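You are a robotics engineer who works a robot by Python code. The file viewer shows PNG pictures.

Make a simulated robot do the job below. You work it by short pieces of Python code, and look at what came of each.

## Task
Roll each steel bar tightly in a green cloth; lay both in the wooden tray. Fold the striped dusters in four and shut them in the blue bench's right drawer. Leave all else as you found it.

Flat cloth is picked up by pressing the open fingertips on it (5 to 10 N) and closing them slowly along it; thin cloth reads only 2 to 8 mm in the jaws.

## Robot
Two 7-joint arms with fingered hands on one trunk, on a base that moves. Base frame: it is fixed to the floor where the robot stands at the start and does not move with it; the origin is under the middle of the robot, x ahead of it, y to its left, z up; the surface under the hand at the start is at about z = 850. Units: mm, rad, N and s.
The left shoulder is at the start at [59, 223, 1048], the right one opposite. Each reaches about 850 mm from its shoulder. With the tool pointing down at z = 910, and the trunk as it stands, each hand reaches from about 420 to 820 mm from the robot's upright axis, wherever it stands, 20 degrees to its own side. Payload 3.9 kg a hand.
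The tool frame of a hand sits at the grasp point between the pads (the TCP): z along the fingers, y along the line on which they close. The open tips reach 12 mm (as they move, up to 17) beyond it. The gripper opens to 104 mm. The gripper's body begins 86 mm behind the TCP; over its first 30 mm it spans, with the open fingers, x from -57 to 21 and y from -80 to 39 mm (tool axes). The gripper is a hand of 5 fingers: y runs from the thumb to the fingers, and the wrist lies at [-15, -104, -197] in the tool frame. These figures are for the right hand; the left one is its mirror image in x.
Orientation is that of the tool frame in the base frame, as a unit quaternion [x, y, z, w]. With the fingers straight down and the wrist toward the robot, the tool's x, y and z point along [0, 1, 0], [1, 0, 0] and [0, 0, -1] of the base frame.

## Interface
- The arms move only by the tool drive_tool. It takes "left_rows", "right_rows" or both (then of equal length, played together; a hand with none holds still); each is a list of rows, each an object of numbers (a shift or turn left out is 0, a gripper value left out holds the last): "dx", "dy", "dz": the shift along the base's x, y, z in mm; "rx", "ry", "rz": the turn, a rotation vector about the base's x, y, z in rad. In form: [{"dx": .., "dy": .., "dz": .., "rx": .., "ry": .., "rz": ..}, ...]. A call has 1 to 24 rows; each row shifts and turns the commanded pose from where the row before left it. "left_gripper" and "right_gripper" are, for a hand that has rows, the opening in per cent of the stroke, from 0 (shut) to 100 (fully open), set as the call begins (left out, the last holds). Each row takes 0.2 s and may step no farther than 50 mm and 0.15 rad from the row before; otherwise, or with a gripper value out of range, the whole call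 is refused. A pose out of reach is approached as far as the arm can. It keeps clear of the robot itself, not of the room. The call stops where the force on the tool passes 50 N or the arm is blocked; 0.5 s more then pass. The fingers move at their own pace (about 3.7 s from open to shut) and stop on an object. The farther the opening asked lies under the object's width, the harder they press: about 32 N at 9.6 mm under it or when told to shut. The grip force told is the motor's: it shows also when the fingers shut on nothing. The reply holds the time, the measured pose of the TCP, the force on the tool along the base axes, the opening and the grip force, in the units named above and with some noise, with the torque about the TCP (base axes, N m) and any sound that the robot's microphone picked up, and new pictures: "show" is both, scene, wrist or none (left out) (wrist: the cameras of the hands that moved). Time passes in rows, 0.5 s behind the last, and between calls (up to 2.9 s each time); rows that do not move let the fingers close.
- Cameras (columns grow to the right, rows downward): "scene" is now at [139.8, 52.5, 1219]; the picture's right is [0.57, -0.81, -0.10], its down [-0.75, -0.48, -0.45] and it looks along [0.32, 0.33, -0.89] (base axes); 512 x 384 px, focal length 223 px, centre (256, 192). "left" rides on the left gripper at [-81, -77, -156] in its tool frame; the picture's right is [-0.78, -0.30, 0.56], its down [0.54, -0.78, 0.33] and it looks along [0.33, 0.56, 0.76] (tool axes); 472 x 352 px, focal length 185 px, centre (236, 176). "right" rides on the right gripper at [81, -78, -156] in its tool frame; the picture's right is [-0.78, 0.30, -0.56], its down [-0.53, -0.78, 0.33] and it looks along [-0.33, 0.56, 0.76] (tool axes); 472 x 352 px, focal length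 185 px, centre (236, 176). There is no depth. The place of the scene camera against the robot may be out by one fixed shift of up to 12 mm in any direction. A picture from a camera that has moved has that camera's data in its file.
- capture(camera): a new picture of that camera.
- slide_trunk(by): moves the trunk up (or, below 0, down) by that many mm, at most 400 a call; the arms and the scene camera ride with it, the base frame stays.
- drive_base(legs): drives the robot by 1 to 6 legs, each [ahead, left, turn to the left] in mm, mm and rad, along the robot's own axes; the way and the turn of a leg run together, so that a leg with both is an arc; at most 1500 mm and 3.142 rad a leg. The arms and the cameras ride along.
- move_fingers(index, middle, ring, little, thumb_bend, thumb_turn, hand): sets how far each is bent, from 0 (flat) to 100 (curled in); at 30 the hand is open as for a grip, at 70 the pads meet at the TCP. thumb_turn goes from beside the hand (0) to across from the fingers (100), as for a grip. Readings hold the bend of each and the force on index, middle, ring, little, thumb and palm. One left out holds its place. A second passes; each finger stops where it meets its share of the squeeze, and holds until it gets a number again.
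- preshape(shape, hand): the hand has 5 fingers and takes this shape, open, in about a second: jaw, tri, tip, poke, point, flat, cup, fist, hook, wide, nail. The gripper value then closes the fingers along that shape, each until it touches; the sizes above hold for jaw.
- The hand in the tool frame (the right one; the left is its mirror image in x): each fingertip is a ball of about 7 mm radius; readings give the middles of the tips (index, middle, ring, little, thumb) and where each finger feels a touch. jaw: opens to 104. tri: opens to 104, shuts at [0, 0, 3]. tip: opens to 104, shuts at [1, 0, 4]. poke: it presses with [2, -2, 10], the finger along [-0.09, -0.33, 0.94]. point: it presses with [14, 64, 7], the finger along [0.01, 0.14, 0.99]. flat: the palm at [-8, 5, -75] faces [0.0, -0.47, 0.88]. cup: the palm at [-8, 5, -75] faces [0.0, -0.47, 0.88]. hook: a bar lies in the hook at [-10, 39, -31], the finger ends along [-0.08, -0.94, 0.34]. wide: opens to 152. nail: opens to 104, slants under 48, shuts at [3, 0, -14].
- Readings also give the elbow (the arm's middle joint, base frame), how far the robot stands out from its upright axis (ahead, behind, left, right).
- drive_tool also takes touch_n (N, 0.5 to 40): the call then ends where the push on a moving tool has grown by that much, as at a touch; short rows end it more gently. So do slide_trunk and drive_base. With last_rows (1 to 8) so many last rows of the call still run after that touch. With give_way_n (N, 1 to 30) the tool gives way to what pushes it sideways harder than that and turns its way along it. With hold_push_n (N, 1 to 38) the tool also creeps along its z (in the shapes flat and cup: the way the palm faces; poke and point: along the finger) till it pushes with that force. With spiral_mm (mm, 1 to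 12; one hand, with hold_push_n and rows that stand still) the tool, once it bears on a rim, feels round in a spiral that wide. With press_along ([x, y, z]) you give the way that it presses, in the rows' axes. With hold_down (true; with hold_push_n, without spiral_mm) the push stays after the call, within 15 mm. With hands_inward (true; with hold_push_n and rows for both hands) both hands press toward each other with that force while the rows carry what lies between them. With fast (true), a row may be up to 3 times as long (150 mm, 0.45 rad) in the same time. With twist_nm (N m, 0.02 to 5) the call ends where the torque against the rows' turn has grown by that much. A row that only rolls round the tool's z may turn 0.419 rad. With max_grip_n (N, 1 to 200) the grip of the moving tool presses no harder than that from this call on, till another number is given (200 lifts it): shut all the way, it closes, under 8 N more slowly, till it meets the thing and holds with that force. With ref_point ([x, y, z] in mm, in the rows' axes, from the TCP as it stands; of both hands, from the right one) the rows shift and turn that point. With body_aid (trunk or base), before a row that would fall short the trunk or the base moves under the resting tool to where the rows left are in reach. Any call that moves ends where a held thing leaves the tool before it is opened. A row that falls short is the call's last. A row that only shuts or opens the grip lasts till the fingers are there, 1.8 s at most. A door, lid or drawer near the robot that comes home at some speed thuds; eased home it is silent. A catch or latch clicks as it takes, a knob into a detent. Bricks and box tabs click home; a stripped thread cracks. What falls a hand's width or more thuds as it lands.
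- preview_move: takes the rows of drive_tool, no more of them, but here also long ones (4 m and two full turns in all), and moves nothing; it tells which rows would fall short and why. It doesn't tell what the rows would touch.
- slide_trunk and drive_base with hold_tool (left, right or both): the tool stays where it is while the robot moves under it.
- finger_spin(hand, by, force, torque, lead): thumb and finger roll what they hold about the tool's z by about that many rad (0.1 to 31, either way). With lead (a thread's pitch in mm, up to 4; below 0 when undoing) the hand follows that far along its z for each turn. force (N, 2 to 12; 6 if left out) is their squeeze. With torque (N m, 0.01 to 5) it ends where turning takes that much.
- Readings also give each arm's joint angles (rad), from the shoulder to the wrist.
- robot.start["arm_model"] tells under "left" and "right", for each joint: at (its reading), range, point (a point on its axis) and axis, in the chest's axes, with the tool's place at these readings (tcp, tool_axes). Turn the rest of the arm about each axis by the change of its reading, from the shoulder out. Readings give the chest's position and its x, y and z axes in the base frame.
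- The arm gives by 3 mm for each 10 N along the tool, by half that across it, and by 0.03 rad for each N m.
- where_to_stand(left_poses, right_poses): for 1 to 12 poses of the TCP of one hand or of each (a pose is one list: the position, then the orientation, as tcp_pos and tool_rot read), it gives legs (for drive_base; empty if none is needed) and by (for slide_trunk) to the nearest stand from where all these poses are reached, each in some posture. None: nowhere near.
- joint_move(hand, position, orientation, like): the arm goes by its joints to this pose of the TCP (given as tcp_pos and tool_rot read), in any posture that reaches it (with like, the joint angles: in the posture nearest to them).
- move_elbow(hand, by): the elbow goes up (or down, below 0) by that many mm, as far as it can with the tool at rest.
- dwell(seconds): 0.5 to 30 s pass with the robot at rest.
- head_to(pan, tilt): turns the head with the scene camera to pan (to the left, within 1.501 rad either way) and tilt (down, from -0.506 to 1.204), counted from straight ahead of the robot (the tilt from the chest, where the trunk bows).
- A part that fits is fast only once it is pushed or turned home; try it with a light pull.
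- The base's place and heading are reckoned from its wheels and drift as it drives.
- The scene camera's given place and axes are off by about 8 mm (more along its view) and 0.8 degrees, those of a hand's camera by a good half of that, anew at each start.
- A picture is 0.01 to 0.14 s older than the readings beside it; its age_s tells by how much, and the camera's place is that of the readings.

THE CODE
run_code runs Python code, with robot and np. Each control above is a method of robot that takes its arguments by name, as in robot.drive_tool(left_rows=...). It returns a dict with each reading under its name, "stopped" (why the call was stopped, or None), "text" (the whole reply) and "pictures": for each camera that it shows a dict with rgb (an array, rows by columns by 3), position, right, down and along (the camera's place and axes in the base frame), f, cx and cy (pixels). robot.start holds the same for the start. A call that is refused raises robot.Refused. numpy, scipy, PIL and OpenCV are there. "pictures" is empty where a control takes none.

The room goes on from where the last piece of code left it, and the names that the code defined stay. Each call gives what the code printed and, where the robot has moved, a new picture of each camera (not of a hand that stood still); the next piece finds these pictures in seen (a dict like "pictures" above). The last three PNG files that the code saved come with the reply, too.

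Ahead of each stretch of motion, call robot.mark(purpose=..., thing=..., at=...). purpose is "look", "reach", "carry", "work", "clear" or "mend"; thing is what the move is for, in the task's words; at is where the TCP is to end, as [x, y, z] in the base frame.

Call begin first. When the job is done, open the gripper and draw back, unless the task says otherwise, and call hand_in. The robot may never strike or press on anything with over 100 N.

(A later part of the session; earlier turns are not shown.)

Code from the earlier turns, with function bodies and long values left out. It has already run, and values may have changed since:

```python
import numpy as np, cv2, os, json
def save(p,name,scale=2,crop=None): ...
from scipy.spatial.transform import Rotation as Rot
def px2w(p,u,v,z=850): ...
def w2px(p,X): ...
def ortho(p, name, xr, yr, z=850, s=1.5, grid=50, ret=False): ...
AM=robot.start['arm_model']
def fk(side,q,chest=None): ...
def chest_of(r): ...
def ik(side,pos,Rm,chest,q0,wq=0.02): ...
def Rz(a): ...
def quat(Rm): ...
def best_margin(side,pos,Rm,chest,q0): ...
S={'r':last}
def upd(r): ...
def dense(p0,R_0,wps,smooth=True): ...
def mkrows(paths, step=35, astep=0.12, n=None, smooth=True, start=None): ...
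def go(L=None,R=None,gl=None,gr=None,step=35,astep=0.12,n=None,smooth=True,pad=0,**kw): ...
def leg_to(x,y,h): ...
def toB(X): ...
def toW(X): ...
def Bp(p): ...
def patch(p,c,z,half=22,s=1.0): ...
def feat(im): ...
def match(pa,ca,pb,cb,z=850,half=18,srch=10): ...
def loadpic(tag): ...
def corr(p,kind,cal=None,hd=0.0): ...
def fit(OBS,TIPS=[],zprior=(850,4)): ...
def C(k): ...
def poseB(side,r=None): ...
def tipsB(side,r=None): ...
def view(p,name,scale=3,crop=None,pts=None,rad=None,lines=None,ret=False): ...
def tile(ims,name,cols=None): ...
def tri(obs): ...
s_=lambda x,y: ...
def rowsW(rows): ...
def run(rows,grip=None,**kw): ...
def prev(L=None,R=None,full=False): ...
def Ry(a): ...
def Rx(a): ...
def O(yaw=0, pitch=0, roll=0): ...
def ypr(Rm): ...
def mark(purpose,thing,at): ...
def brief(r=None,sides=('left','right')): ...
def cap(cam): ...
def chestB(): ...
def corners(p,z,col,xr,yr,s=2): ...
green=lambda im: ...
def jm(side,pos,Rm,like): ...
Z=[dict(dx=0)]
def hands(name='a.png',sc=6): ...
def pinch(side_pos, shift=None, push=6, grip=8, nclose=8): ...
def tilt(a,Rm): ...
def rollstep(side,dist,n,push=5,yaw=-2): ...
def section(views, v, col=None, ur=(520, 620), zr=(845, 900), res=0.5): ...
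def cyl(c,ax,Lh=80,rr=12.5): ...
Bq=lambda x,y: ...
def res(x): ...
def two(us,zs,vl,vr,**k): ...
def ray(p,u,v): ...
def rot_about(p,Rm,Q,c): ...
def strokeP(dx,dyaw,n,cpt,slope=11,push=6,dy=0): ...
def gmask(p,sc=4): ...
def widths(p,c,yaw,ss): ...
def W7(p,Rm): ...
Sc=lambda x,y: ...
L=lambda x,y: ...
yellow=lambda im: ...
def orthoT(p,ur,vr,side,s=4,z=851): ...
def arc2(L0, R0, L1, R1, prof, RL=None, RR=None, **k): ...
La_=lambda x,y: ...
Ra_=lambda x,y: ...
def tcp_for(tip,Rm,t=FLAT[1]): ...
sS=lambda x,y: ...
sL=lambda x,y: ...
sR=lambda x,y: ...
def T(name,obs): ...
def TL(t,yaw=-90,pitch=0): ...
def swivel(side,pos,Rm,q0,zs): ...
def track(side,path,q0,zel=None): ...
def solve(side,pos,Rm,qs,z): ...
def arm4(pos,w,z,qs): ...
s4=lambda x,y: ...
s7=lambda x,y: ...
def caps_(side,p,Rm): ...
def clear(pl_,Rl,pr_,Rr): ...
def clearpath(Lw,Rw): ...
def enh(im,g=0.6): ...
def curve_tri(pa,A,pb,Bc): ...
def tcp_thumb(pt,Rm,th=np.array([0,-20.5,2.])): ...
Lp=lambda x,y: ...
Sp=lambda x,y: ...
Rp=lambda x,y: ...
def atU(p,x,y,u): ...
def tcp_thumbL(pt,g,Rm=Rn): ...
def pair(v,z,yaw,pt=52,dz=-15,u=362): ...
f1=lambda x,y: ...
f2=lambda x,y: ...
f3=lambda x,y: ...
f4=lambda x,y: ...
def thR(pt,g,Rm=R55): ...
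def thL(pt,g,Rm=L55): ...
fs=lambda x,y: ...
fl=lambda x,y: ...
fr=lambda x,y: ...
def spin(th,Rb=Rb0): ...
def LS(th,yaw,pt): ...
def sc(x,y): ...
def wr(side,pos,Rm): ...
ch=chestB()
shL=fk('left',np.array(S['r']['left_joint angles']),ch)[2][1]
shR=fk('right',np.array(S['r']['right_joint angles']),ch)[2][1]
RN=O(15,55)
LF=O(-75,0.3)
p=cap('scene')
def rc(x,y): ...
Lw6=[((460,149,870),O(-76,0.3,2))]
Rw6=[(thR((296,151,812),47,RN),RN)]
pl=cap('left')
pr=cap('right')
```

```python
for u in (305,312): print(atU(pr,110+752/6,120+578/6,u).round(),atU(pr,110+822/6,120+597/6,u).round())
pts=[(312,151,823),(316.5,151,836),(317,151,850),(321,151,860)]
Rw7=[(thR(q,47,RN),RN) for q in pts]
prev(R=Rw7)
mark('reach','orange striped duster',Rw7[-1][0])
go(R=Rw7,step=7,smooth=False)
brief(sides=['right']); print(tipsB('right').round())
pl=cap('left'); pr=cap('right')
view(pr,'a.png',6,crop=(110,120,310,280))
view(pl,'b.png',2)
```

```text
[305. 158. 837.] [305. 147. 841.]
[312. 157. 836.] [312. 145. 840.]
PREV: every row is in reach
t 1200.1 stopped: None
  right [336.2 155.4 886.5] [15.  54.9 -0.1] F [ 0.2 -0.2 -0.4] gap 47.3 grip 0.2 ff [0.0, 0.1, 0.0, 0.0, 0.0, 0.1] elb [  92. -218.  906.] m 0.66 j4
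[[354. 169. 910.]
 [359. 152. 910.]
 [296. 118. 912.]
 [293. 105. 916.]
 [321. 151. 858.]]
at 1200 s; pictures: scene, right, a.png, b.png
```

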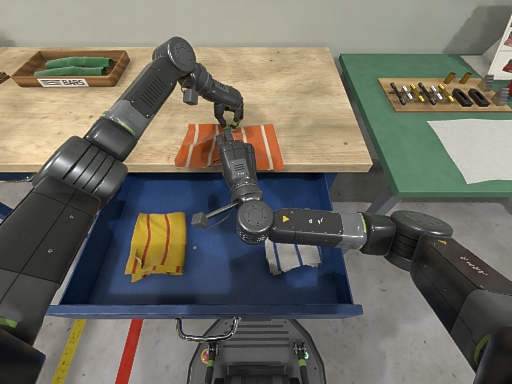

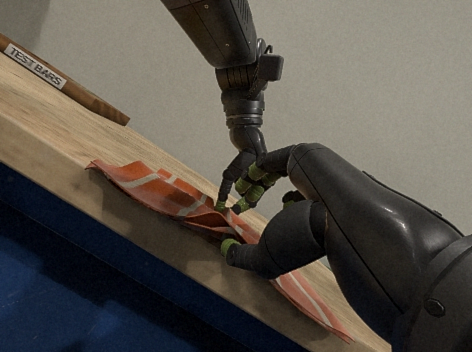

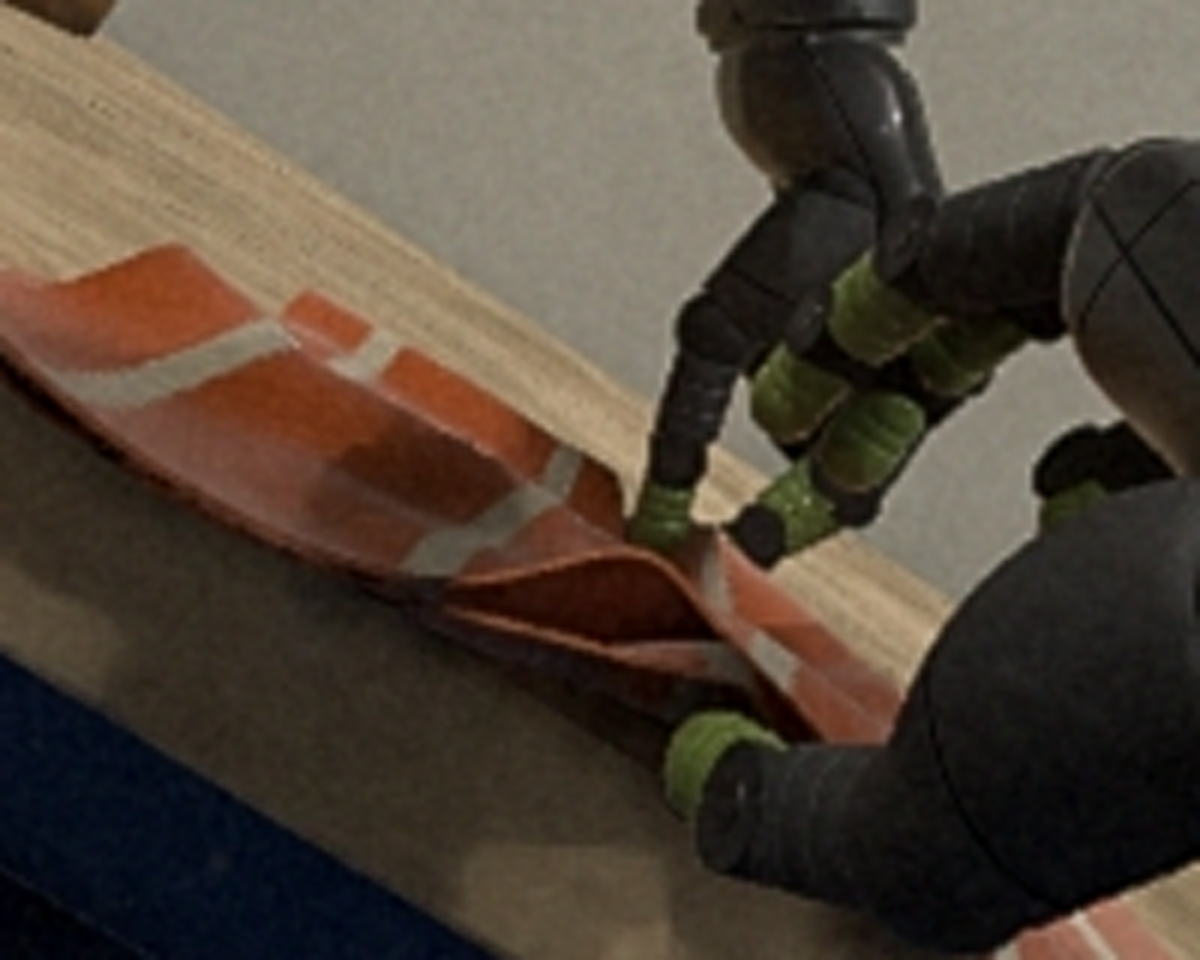

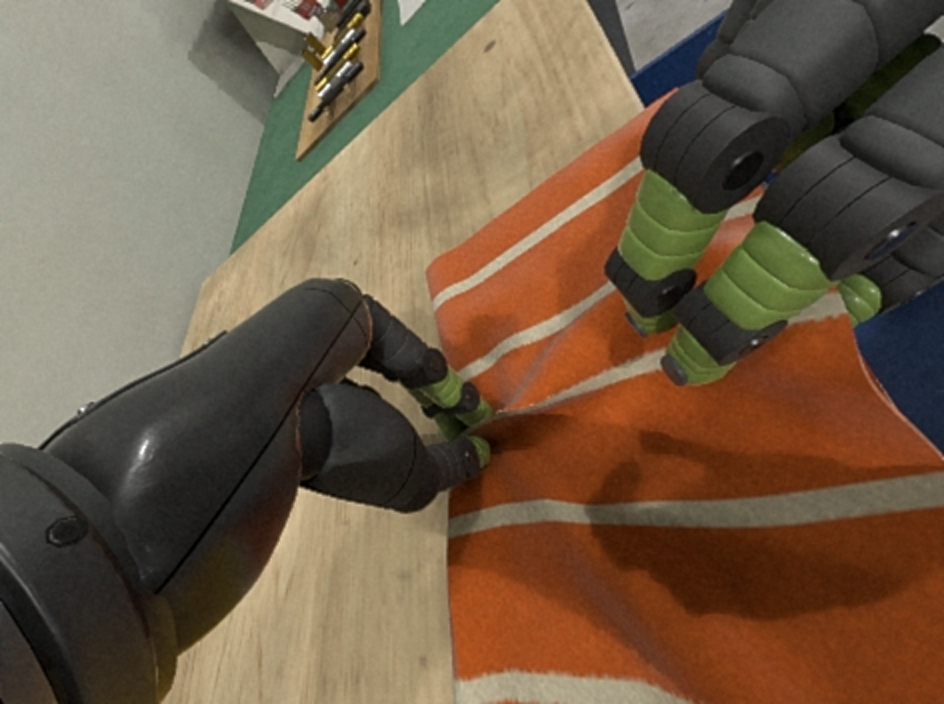

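```python
T('edge',[(pl,(843/2,305/2)),(pr,(110+762/6,120+672/6))])
a=poseB('right',S['r'])[0]; b=thR((328,151,865),0,RN); print(a,b)
mark('reach','orange striped duster',b)
d=(b-a)
rows=[dict(dx=0)]+[dict(dx=d[0]/8,dy=d[1]/8,dz=d[2]/8)]*8+Z*2
run({'right':rows},{'right':0},max_grip_n=11)
brief(sides=['right']); print(tipsB('right').round())
pl=cap('left'); pr=cap('right')
view(pr,'a.png',6,crop=(110,120,310,280))
view(pl,'b.png',2)
```

```text
edge [312.7 154.1 876.7] [[-0.4, -1.6], [-1.0, -0.2]]
[336.23287379 155.35209874 886.5       ] [330.17714191 151.58336342 872.57758142]
t 1205.6 stopped: None
  right [329.8 151.7 873.9] [14.9 55.1 -0.1] F [ 0.3  0.  -0.3] gap 0.0 grip 10.4 ff [0.0, 0.0, 0.0, 0.0, 0.1, 0.0] elb [  84. -221.  899.] m 0.66 j4
[[332. 161. 873.]
 [339. 143. 874.]
 [283. 113. 908.]
 [280. 101. 909.]
 [327. 150. 861.]]
at 1206 s; pictures: scene, right, a.png, b.png
```

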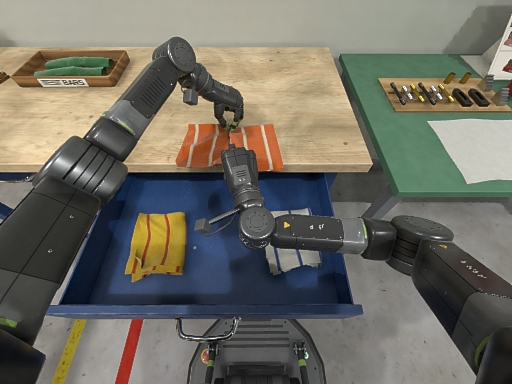

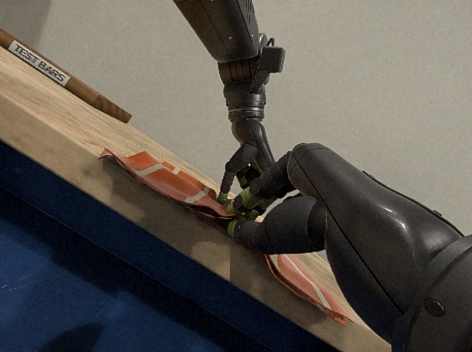

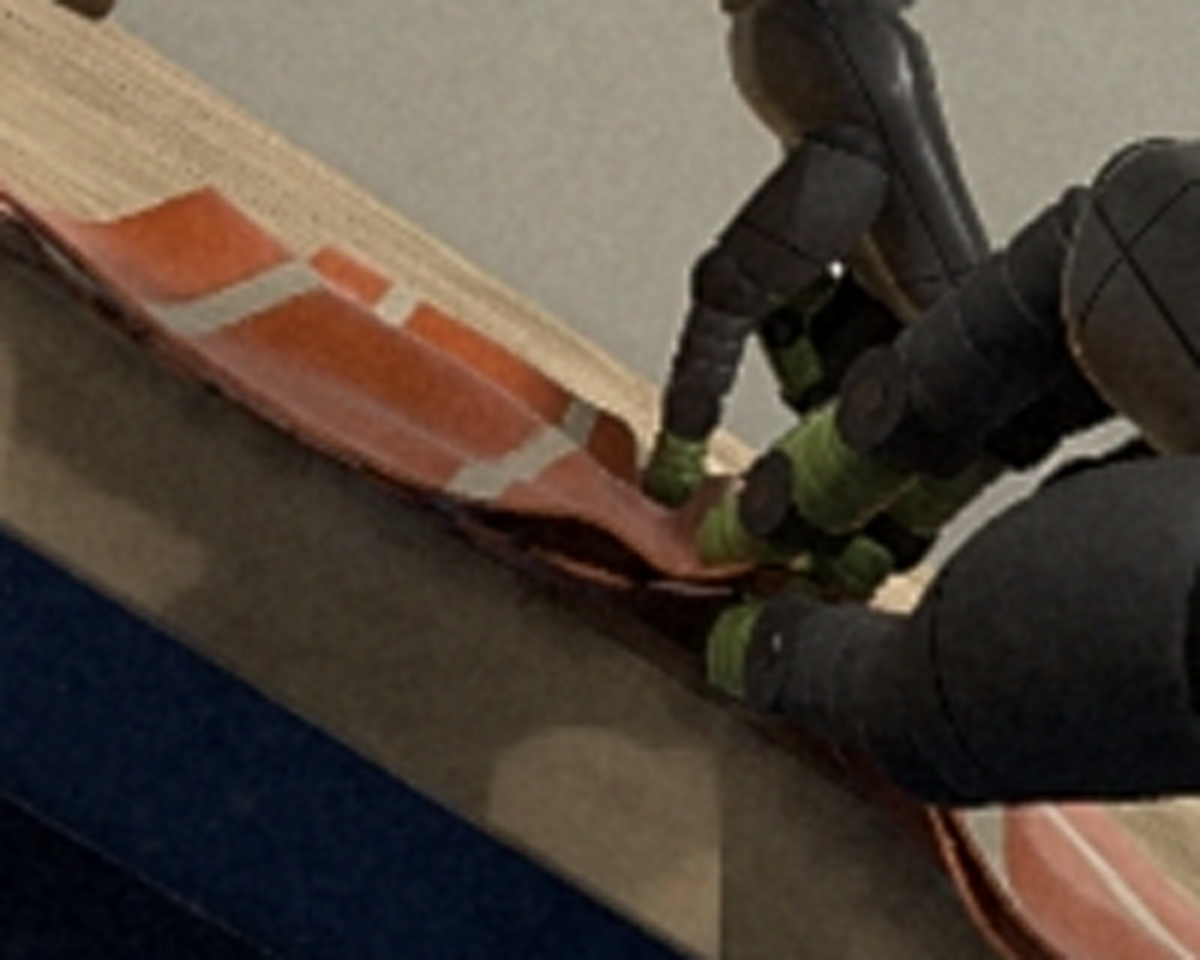

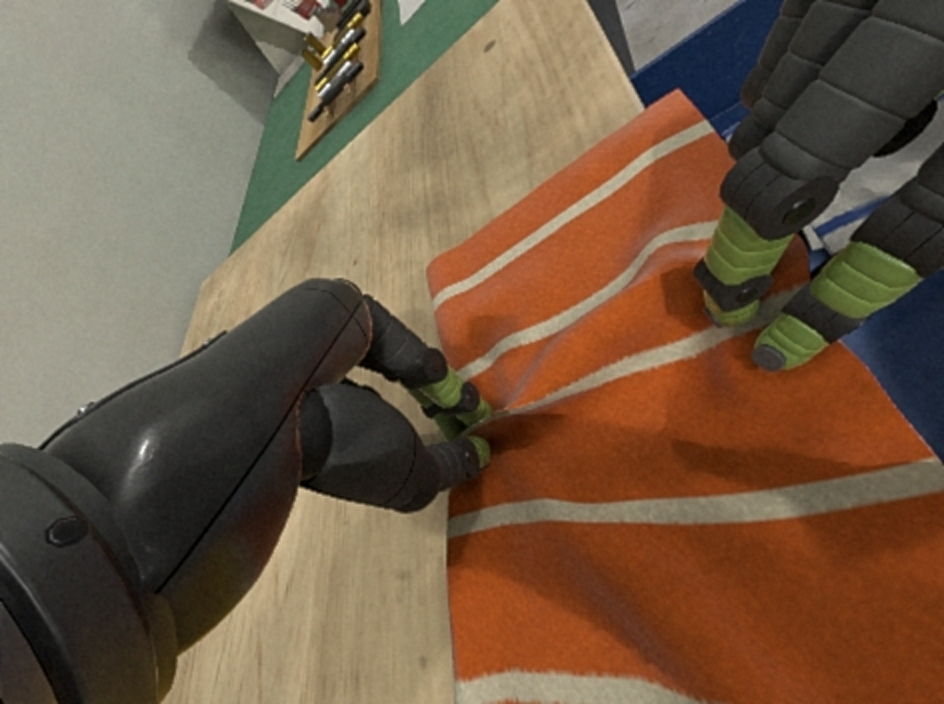

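```python
Lw8=[((459,145,895),O(-76,0.3,3)),((459,122,945),O(-76,2,6)),((458,92,988),O(-75,4,9)),((458,68,1005),O(-75,5,10))]
Rw8=[((330,151,908),O(15,55)),((330,129,962),O(15,55)),((330,99,1007),O(14,55)),((330,75,1025),O(13,55))]
prev(L=Lw8,R=Rw8); clearpath(Lw8,Rw8)
```

```text
PREV: every row is in reach
clear [(np.float64(49.7), 0, 4), (np.float64(39.1), 0, 4), (np.float64(28.9), 0, 4), (np.float64(26.3), 0, 4)]
at 1206 s; pictures: scene
```

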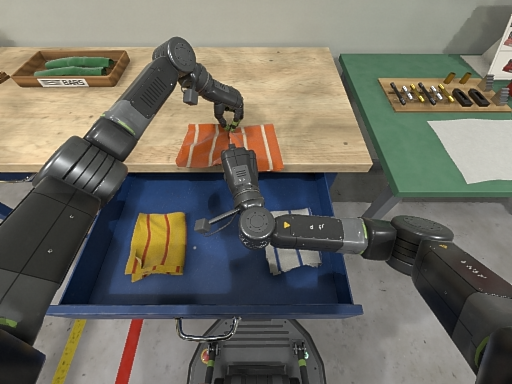

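```python
mark('work','orange striped duster',(330,75,1025))
go(L=Lw8,R=Rw8,step=22)
brief()
p=cap('scene'); view(p,'s.png',4,crop=(130,40,386,232))
pl=cap('left'); pr=cap('right')
tile([view(pl,'',2,ret=True),view(pr,'',2,ret=True)],'h.png',2)
```

```text
t 1208.1 stopped: None
  left [ 458.8   67.8 1004.8] [-75.1   4.7  10.1] F [ 0.4 -0.4 -0.6] gap 0.0 grip 11.2 ff [0.0, 0.0, 0.0, 0.1, 0.0, 0.0] elb [ 171.  329. 1076.] m 0.53 j2
  right [ 330.3   74.9 1024.6] [12.9 54.6  0.4] F [ 0.6 -0.  -0.4] gap 0.0 grip 11.7 ff [0.1, 0.0, 0.0, 0.1, 0.0, 0.0] elb [ 109. -281.  970.] m 0.29 j4
at 1210 s; pictures: scene, right, left, s.png, h.png
```

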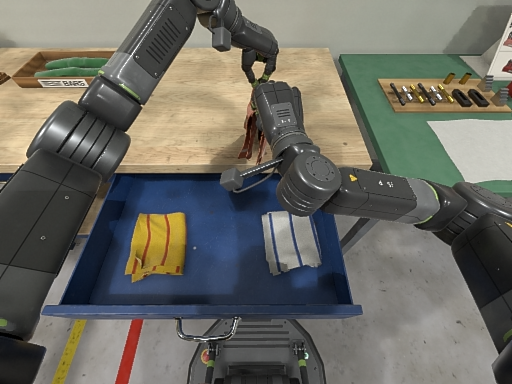

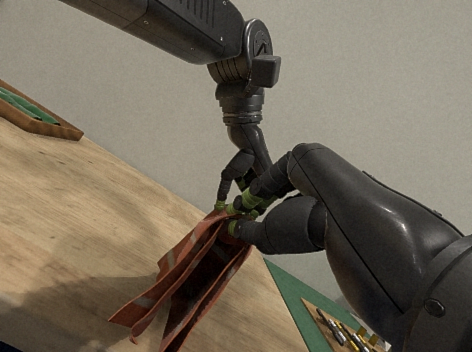

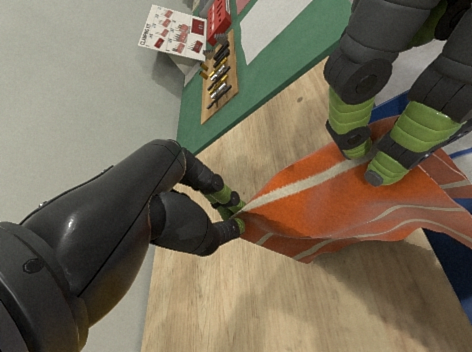

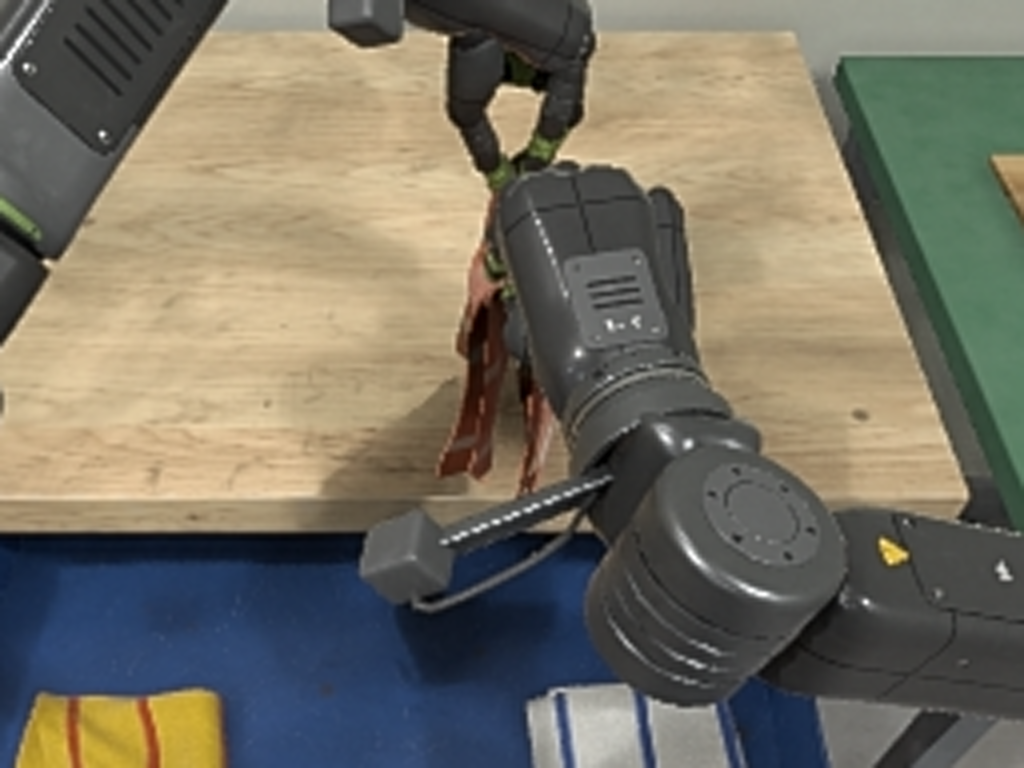

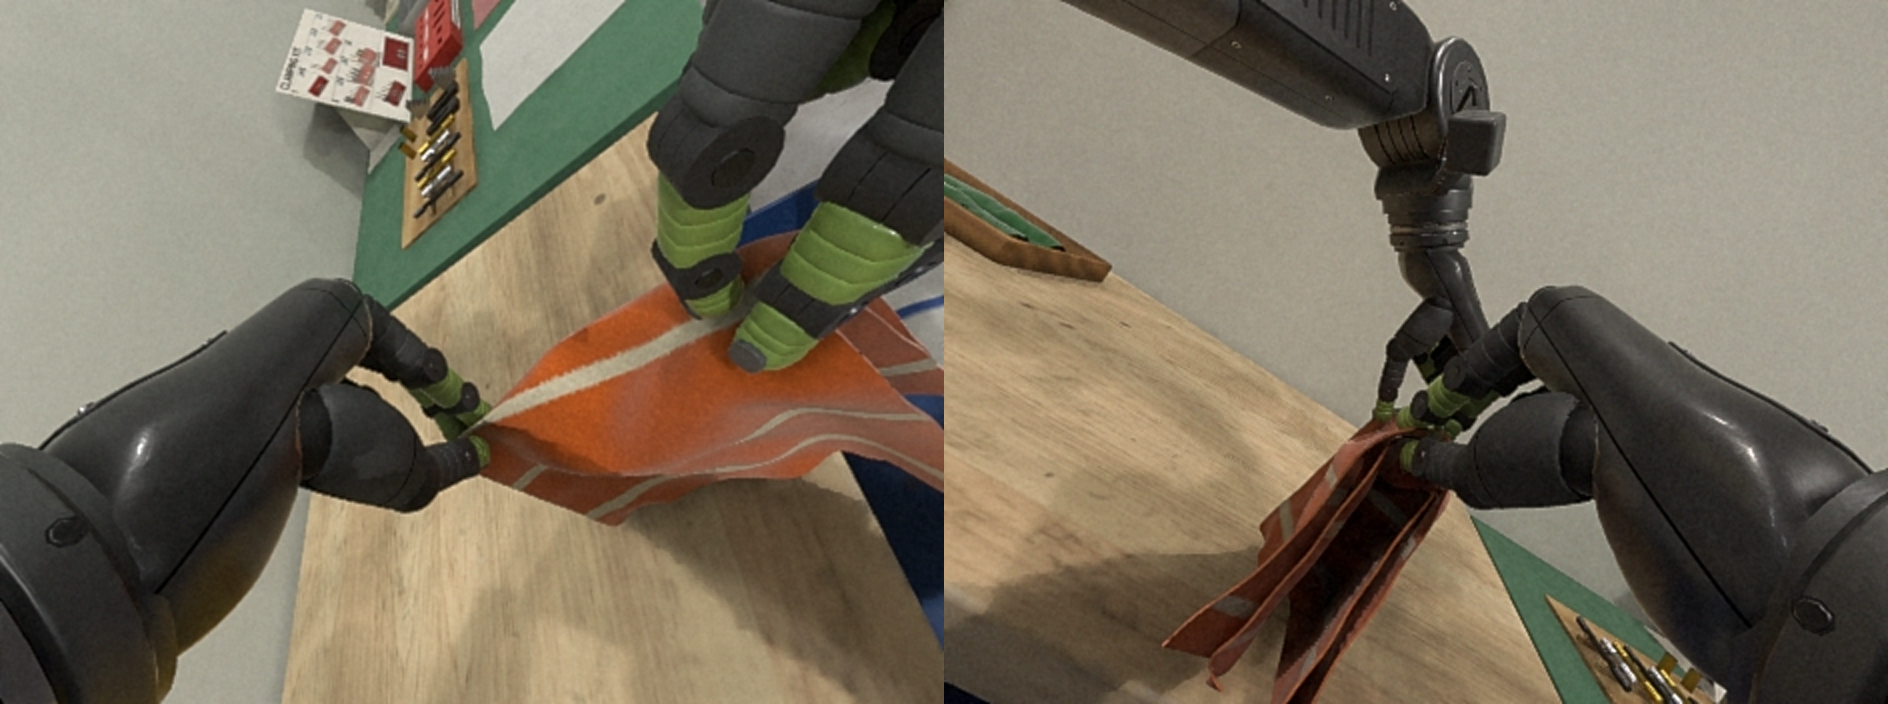

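```python
def s4(x,y): return (130+x/4,40+y/4)
T('outer near corner',[(p,s4(439,475)),(pr,((1163-944)/2,647/2))])
T('inner near corner',[(p,s4(478,481)),(pr,((1219-944)/2,690/2))])
T('far corner',[(pl,(618/2,526/2)),(pr,((1260-944)/2,560/2))])
T('far corner b',[(pl,(618/2,526/2)),(p,s4(458,352))])
view(pr,'a.png',6,crop=(90,190,290,352))
```

```text
outer near corner [346.4 122.1 853.8] [[0.3, 0.3], [0.0, -1.2]]
inner near corner [295.6  93.7 902.2] [[0.3, 1.0], [1.4, -4.3]]
far corner [466.9 105.8 836.2] [[-1.1, -6.8], [-4.7, -3.0]]
far corner b [452.1 114.3 870. ] [[-0.7, -1.8], [-0.8, 0.1]]
at 1210 s; pictures: a.png
```

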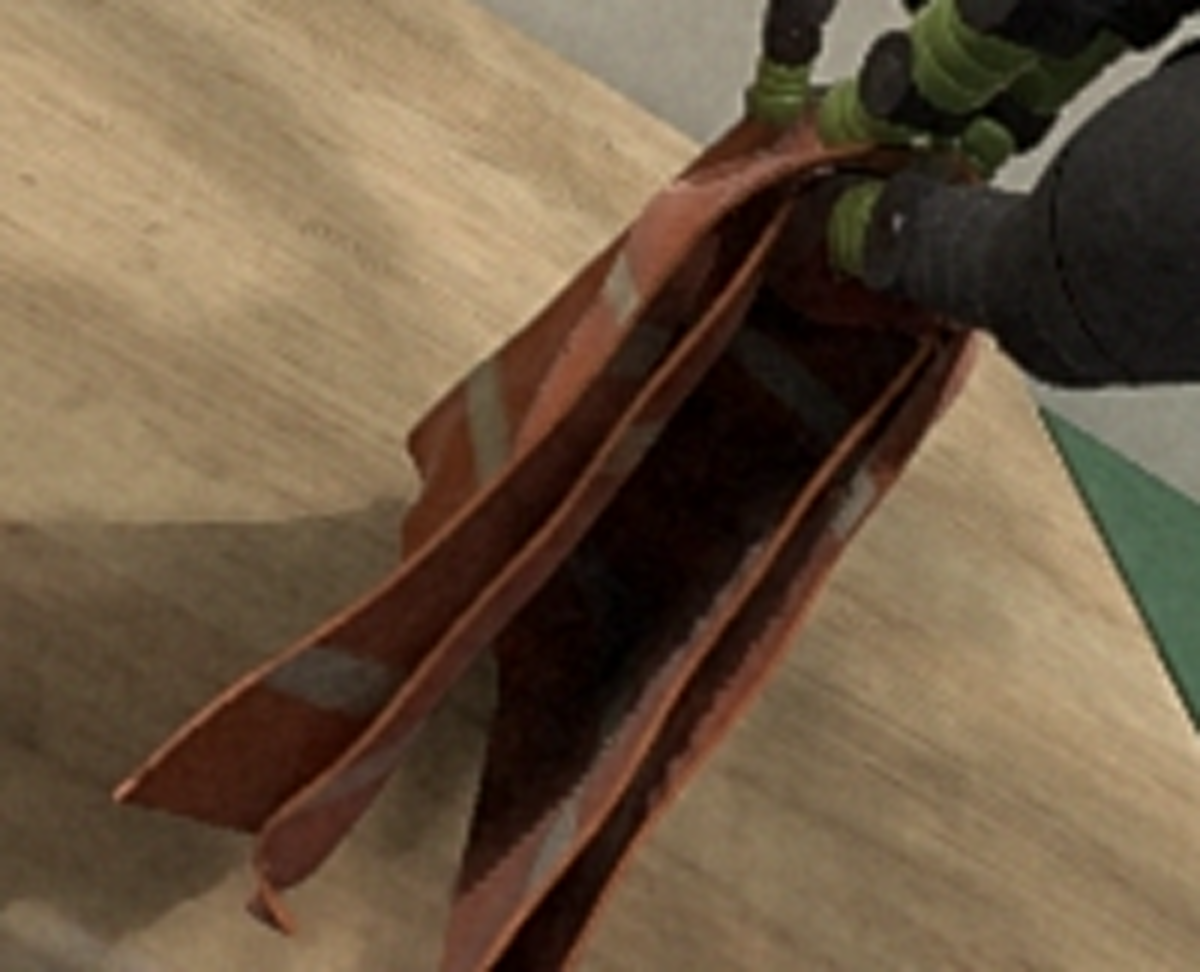

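```python
Rp=[(352,80,1020),(356,100,1000),(356,135,972),(356,180,940),(354,225,908),(346,262,886),(335,287,877)]
Lz=[1001,983,956,926,897,877,869]
Lo=[O(-72,8,12),O(-72,7,11),O(-72,5,10),O(-72,3,9),O(-72,2,8),O(-73,1,7),O(-74,1,5)]
Rw9=[(q,O(13+i*0.7,55)) for i,q in enumerate(Rp)]
Lw9=[((q[0]+128+min(i,3)*0.4,q[1]-7,z),o) for i,(q,z,o) in enumerate(zip(Rp,Lz,Lo))]
prev(L=Lw9,R=Rw9); clearpath(Lw9,Rw9)
print([np.linalg.norm(wr('left',*w)-shL).round() for w in Lw9],[np.linalg.norm(wr('right',*w)-shR).round() for w in Rw9])
```

```text
PREV: every row is in reach
clear [(np.float64(18.1), 0, 4), (np.float64(18.1), 0, 4), (np.float64(21.2), 0, 4), (np.float64(23.7), 0, 4), (np.float64(27.4), 0, 4), (np.float64(32.2), 0, 4), (np.float64(37.9), 0, 4)]
[np.float64(585.0), np.float64(588.0), np.float64(588.0), np.float64(591.0), np.float64(593.0), np.float64(594.0), np.float64(596.0)] [np.float64(342.0), np.float64(359.0), np.float64(384.0), np.float64(420.0), np.float64(458.0), np.float64(485.0), np.float64(498.0)]
at 1211 s; pictures: scene
```

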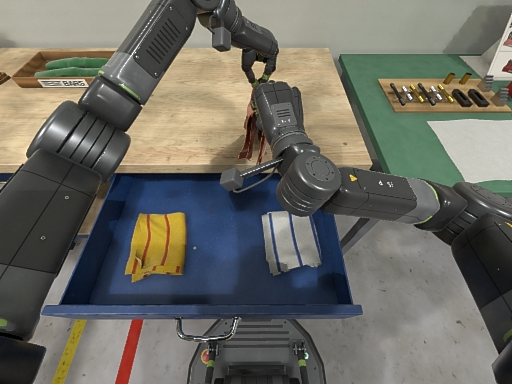

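```python
mark('work','orange striped duster',Rp[4])
go(L=Lw9[:5],R=Rw9[:5],step=22)
brief()
p=cap('scene'); view(p,'s.png',5,crop=(130,80,330,200))
pl=cap('left'); pr=cap('right')
tile([view(pl,'',2,ret=True),view(pr,'',2,ret=True)],'h.png',2)
```

```text
t 1213.3 stopped: None
  left [482.6 218.2 896.3] [-71.9   1.9   8.3] F [ 0.6 -1.1 -0.5] gap 0.0 grip 11.2 ff [0.0, 0.0, 0.0, 0.0, 0.1, 0.1] elb [ 147.  400. 1030.] m 0.71 j6
  right [353.7 225.9 907.8] [16.2 54.9 -0.6] F [ 0.1 -0.1  0. ] gap 0.0 grip 11.4 ff [0.0, 0.0, 0.0, 0.0, 0.0, 0.0] elb [ 110. -149.  917.] m 0.48 j2
at 1213 s; pictures: scene, right, left, s.png, h.png
```

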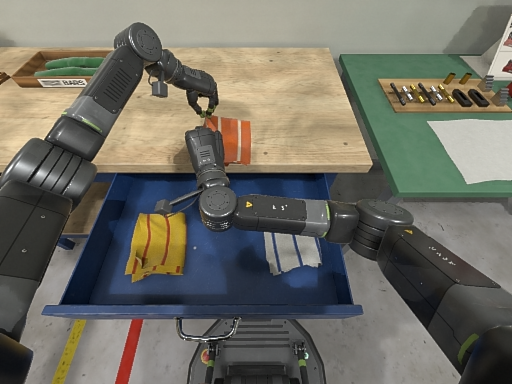

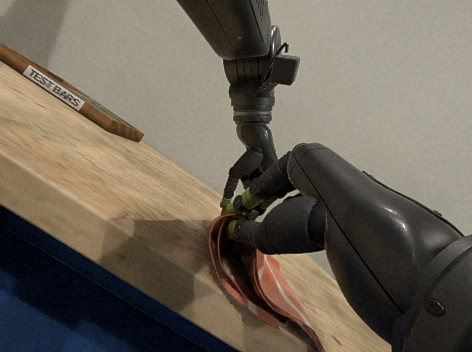

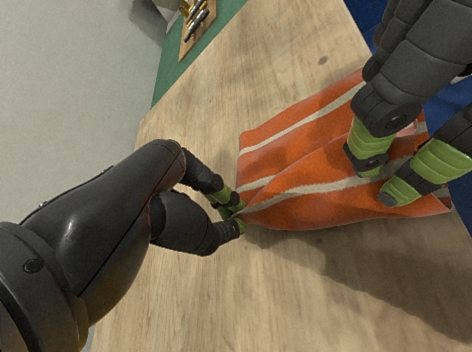

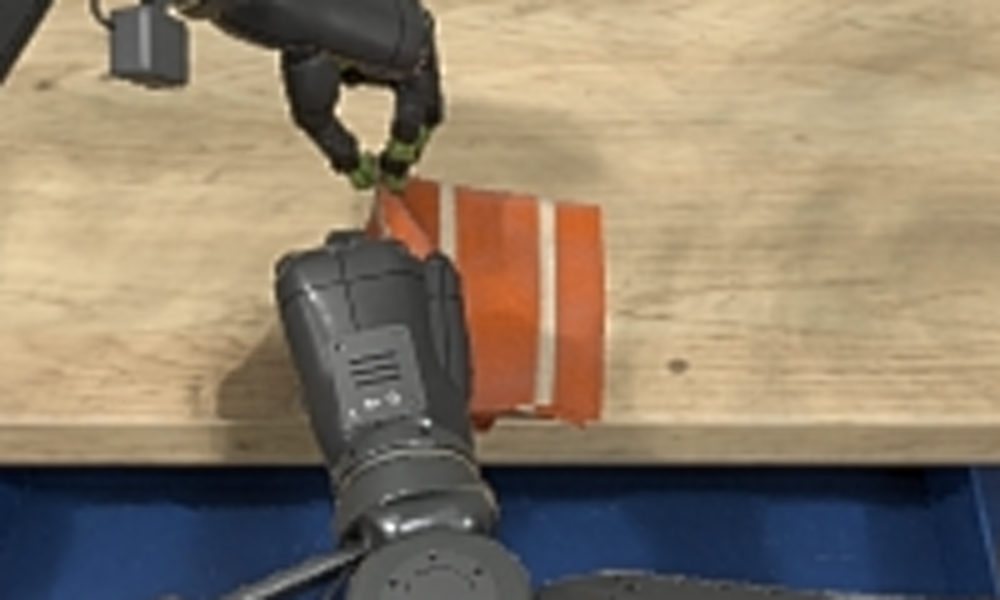

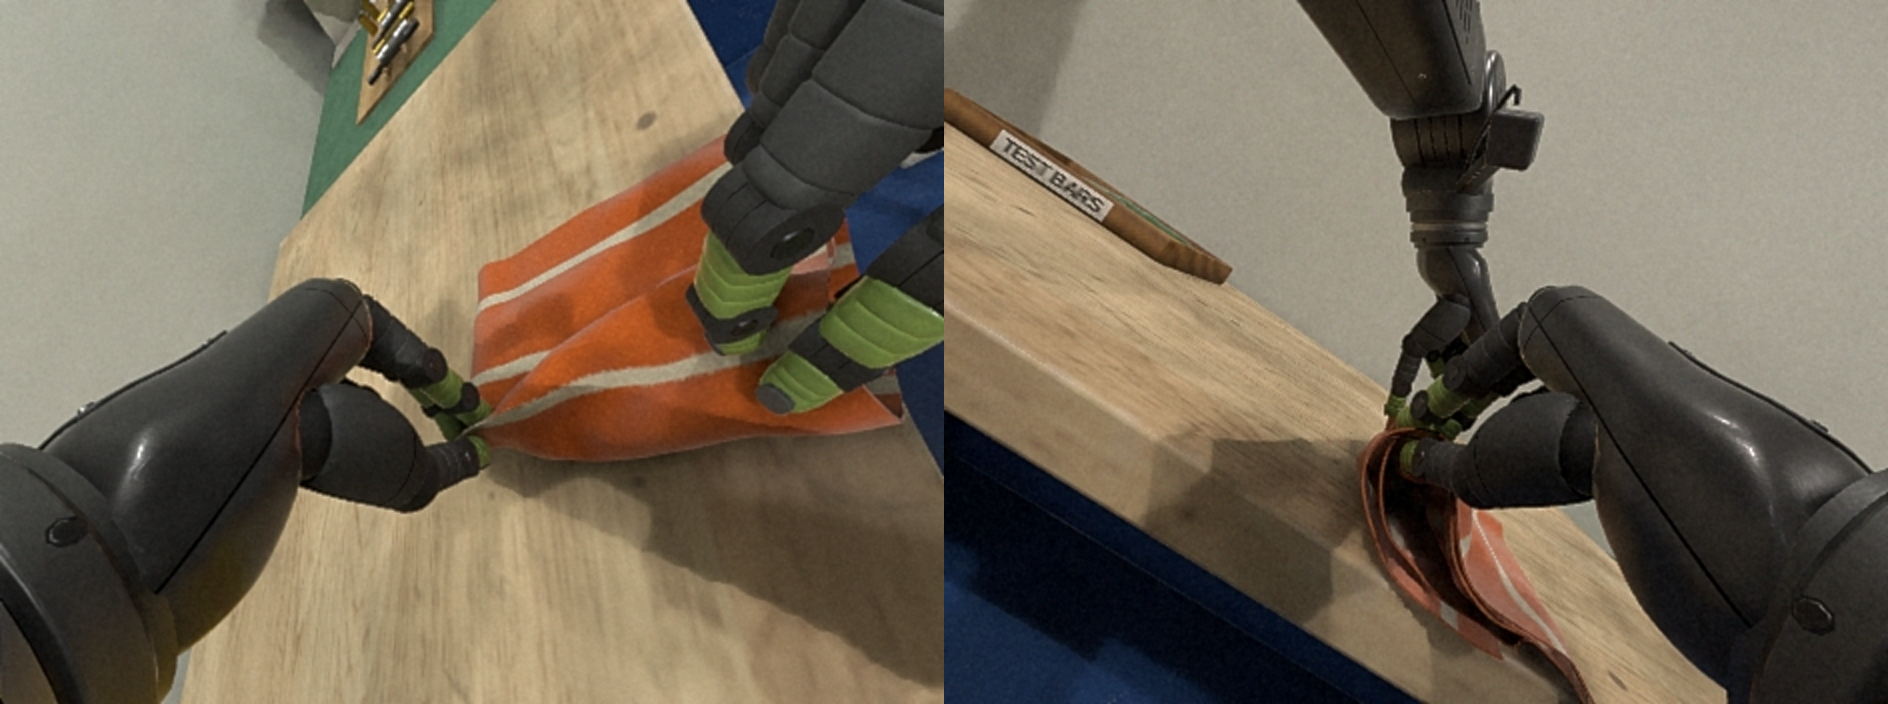

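```python
def RX(a,Rm): return Rx(np.radians(a))@Rm
Rw10=[((347,262,888),RX(-22,O(17,55))),((339,295,877),RX(-42,O(18,55))),((333,314,873),RX(-52,O(18,55)))]
Lw10=[((476,255,879),O(-73,1,7)),((468,288,870),O(-74,1,5)),((462,307,868),O(-74,1,4))]
prev(L=Lw10,R=Rw10); clearpath(Lw10,Rw10)
qs=np.array(S['r']['right_joint angles']); lo,hi=np.array(AM['right']['range']).T
for z in (890,920,950):
    q=solve('right',np.array(Rw10[-1][0]),Rw10[-1][1],qs,z); T_,A_,pts,_=fk('right',q,ch); m=np.minimum(q-lo,hi-q)
    print(z,'elb',pts[3].round(),'wr',pts[5].round(),'err',np.linalg.norm(T_-Rw10[-1][0]).round(1),'m %.2f j%d'%(m.min(),m.argmin()+1))
Rm=Rw10[-1][1]; print(Rm.T.round(2))
for nm,q in [('idx',(6,7,4)),('mid',(-11,7,4)),('th',(0,-8,3)),('knuckle',(20,55,-55)),('body',(21,-80,-86)),('body2',(21,39,-86)),('cam',(81,-78,-156))]: print(nm,(np.array(Rw10[-1][0])+Rm@q).round())
```

```text
PREV: every row is in reach
clear [(np.float64(27.8), 0, 4), (np.float64(29.6), 0, 4), (np.float64(43.9), 0, 4)]
890 elb [ 34.   4. 890.] wr [127. 285. 955.] err 0.0 m -0.02 j2
920 elb [ 75. -12. 920.] wr [127. 285. 955.] err 0.0 m 0.04 j2
950 elb [100. -17. 950.] wr [127. 285. 955.] err 0.0 m 0.06 j2
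[[-0.31  0.59 -0.75]
 [ 0.55  0.75  0.36]
 [ 0.78 -0.3  -0.55]]
idx [338. 322. 869.]
mid [343. 312. 882.]
th [331. 307. 868.]
knuckle [314. 384. 908.]
body [216. 291. 876.]
body2 [281. 381. 919.]
cam [144. 349. 870.]
at 1213 s; pictures: scene
```

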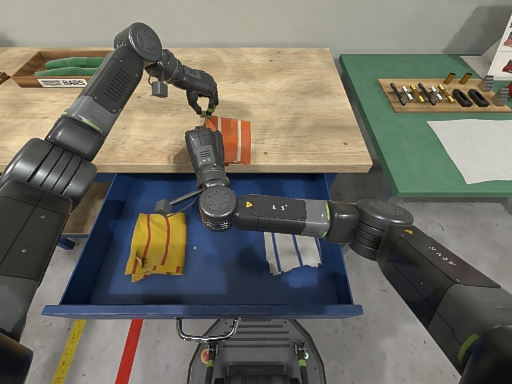

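```python
Rw10=[((347,262,888),RX(-20,O(20,57))),((339,293,877),RX(-40,O(25,59))),((333,310,873),RX(-50,O(27,60)))]
Lw10=[((476,255,879),O(-73,1,7)),((468,286,870),O(-74,1,5)),((462,303,868),O(-74,1,4))]
prev(L=Lw10,R=Rw10); clearpath(Lw10,Rw10)
print(Rw10[-1][1].T.round(2))
q=solve('right',np.array(Rw10[-1][0]),Rw10[-1][1],qs,930); T_,A_,pts,_=fk('right',q,ch); m=np.minimum(q-lo,hi-q); print(pts[3].round(),m.min().round(2),m.argmin()+1)
mark('work','orange striped duster',Rw10[-1][0])
go(L=Lw10,R=Rw10,step=14)
brief(); print(tipsB('right').round())
p=cap('scene'); view(p,'s.png',5,crop=(110,80,310,200))
pl=cap('left'); pr=cap('right')
tile([view(pl,'',2,ret=True),view(pr,'',2,ret=True)],'h.png',2)
```

```text
PREV: every row is in reach
clear [(np.float64(29.0), 0, 4), (np.float64(31.0), 0, 4), (np.float64(43.0), 0, 4)]
[[-0.45  0.57 -0.68]
 [ 0.45  0.81  0.38]
 [ 0.77 -0.13 -0.62]]
[103. -56. 930.] 0.18 2
t 1215.6 stopped: None
  left [461.9 303.3 868.4] [-74.    1.1   4. ] F [ 0.6 -1.   0.1] gap 0.0 grip 10.7 ff [0.0, 0.1, 0.0, 0.0, 0.0, 0.1] elb [ 132.  433. 1023.] m 0.59 j6
  right [332.8 309.5 873. ] [ 61.4  22.7 -47.9] F [ 0.6 -0.  -0.1] gap 0.0 grip 10.9 ff [0.0, 0.0, 0.0, 0.0, 0.0, 0.0] elb [139. -62. 987.] m 0.21 j2
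[[333. 316. 866.]
 [343. 303. 877.]
 [293. 301. 929.]
 [292. 293. 939.]
 [332. 299. 865.]]
at 1216 s; pictures: scene, right, left, s.png, h.png
```

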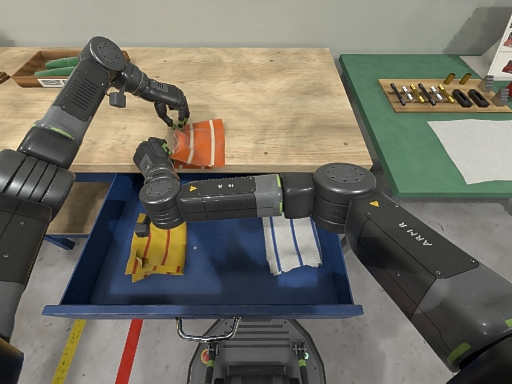

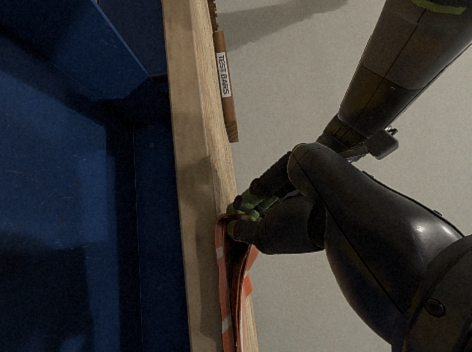

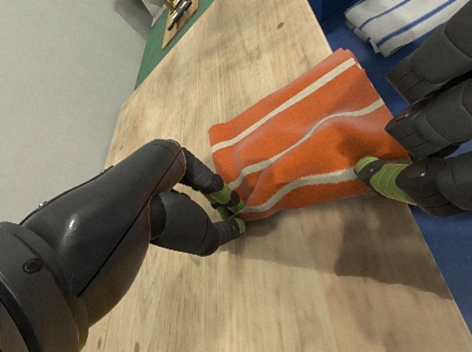

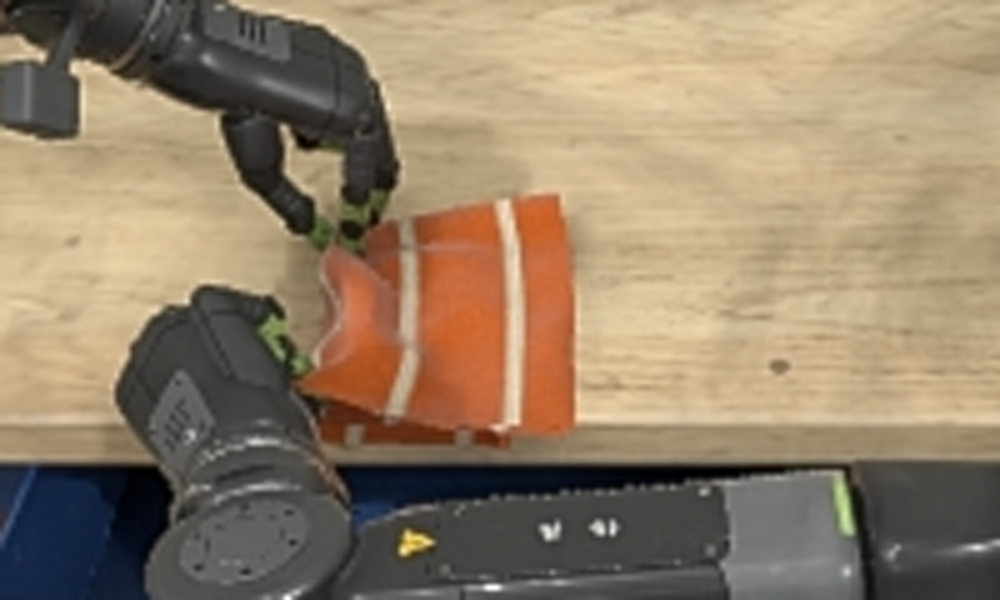

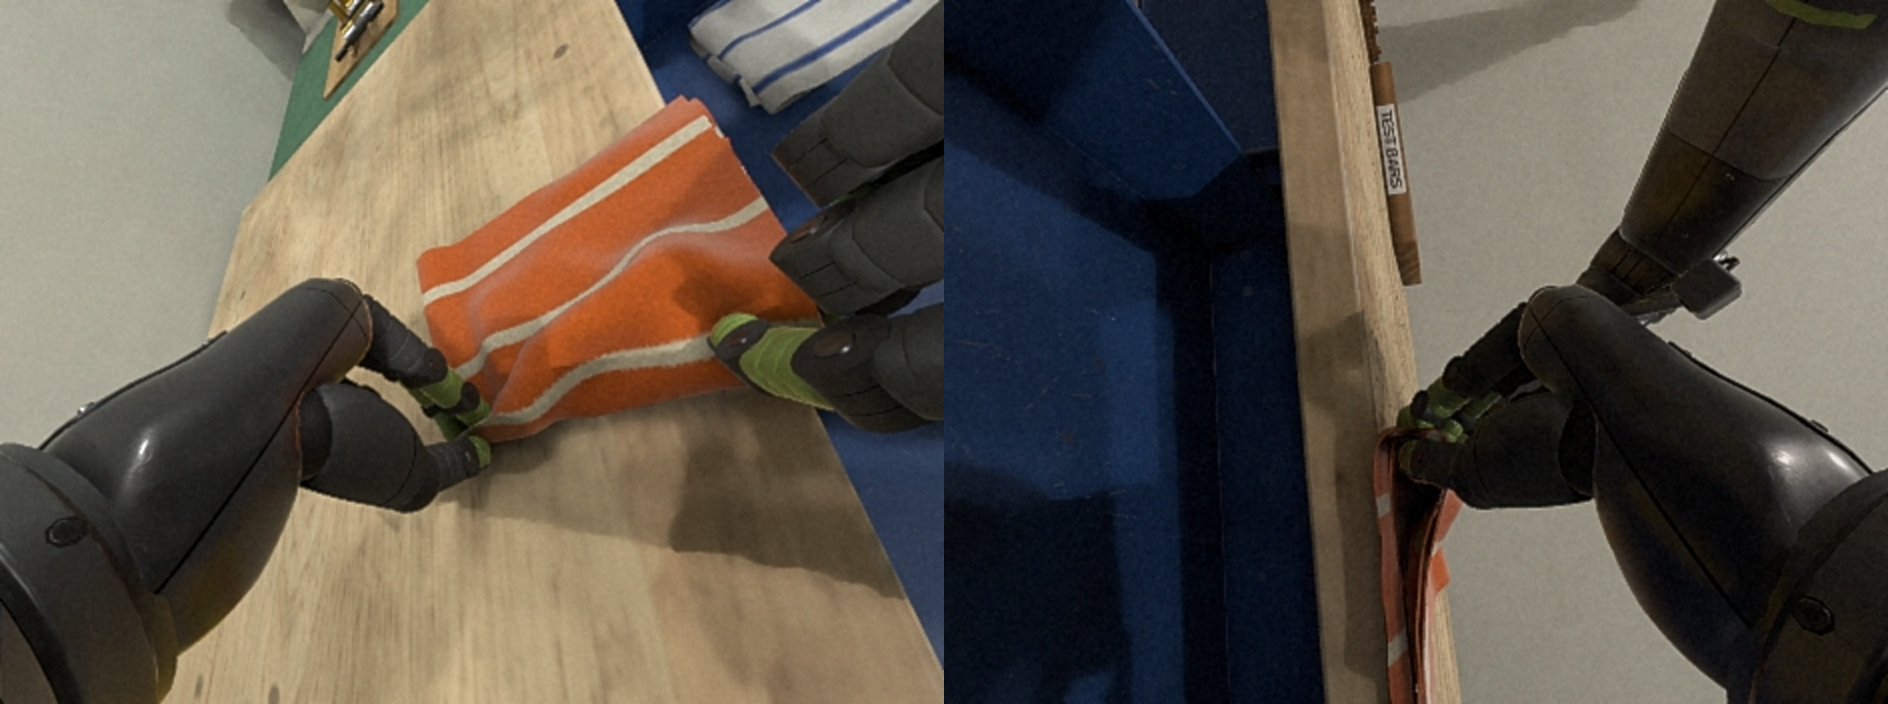

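```python
def s5(x,y): return (110+x/5,80+y/5)
for nm,xy,z in [('top corner',(575,434),856),('top s5',(512,427),858),('top s4',(395,416),870),('bot corner',(510,447),850),('bot s1',(464,441),850),('bot s2',(355,443),850),('far corner',(559,195),856),('far s5',(503,200),856),('far s4',(407,220),856)]:
    print(nm,px2w(p,*s5(*xy),z).round())
pos,Rm=poseB('right',S['r'])
axR=np.array([15,104,197.]);axR/=np.linalg.norm(axR)
for a in (-38,38):
    R2=Rm@Rot.from_rotvec(np.radians(a)*axR).as_matrix(); print(a,R2.T.round(2))
print(np.array(S['r']['right_joint angles']).round(2))
```

```text
top corner [317. 162. 856.]
top s5 [320. 196. 858.]
top s4 [317. 254. 870.]
bot corner [313. 197. 850.]
bot s1 [317. 222. 850.]
bot s2 [316. 280. 850.]
far corner [510. 187. 856.]
far s5 [506. 221. 856.]
far s4 [487. 278. 856.]
-38 [[-0.36 -0.02 -0.93]
 [ 0.16  0.98 -0.08]
 [ 0.92 -0.17 -0.35]]
38 [[-0.33  0.93 -0.16]
 [ 0.71  0.35  0.61]
 [ 0.62  0.09 -0.78]]
[ 1.26 -0.19 -1.63  1.42 -0.13 -1.22  0.73]
at 1216 s; pictures: none, as the robot has not moved
```

```python
T('far corner',[(p,s5(559,195)),(pl,(209.5,127))])
R2=Rm@Rot.from_rotvec(np.radians(-38)*axR).as_matrix()
Rw11=[((332,319,871),R2)]
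Lw11=[((464,308,868),O(-74,1,4))]
prev(L=Lw11,R=Rw11); clearpath(Lw11,Rw11)
mark('work','orange striped duster',Rw11[-1][0])
go(L=Lw11,R=Rw11,n=7)
brief(); print(tipsB('right').round())
p=cap('scene'); view(p,'s.png',5,crop=(110,80,310,200))
pl=cap('left'); pr=cap('right')
tile([view(pl,'',2,ret=True),view(pr,'',2,ret=True)],'h.png',2)
```

```text
far corner [487.  182.4 874.8] [[0.0, -0.1], [0.1, 0.0]]
PREV: every row is in reach
clear [(np.float64(53.0), 0, 4)]
t 1217.9 stopped: None
  left [463.4 308.3 867.6] [-74.    1.2   3.9] F [ 0.4 -1.2  1.1] gap 0.0 grip 11.1 ff [0.1, 0.0, 0.0, 0.0, 0.0, 0.1] elb [ 133.  432. 1025.] m 0.59 j6
  right [332.3 319.5 870.8] [ 81.   -4.5 -69.1] F [0.4 0.1 0.1] gap 0.0 grip 10.8 ff [0.0, 0.0, 0.0, 0.1, 0.0, 0.1] elb [134. -53. 983.] m 0.18 j2
[[333. 321. 861.]
 [341. 321. 879.]
 [282. 328. 918.]
 [280. 326. 930.]
 [336. 307. 870.]]
at 1218 s; pictures: scene, right, left, s.png, h.png
```

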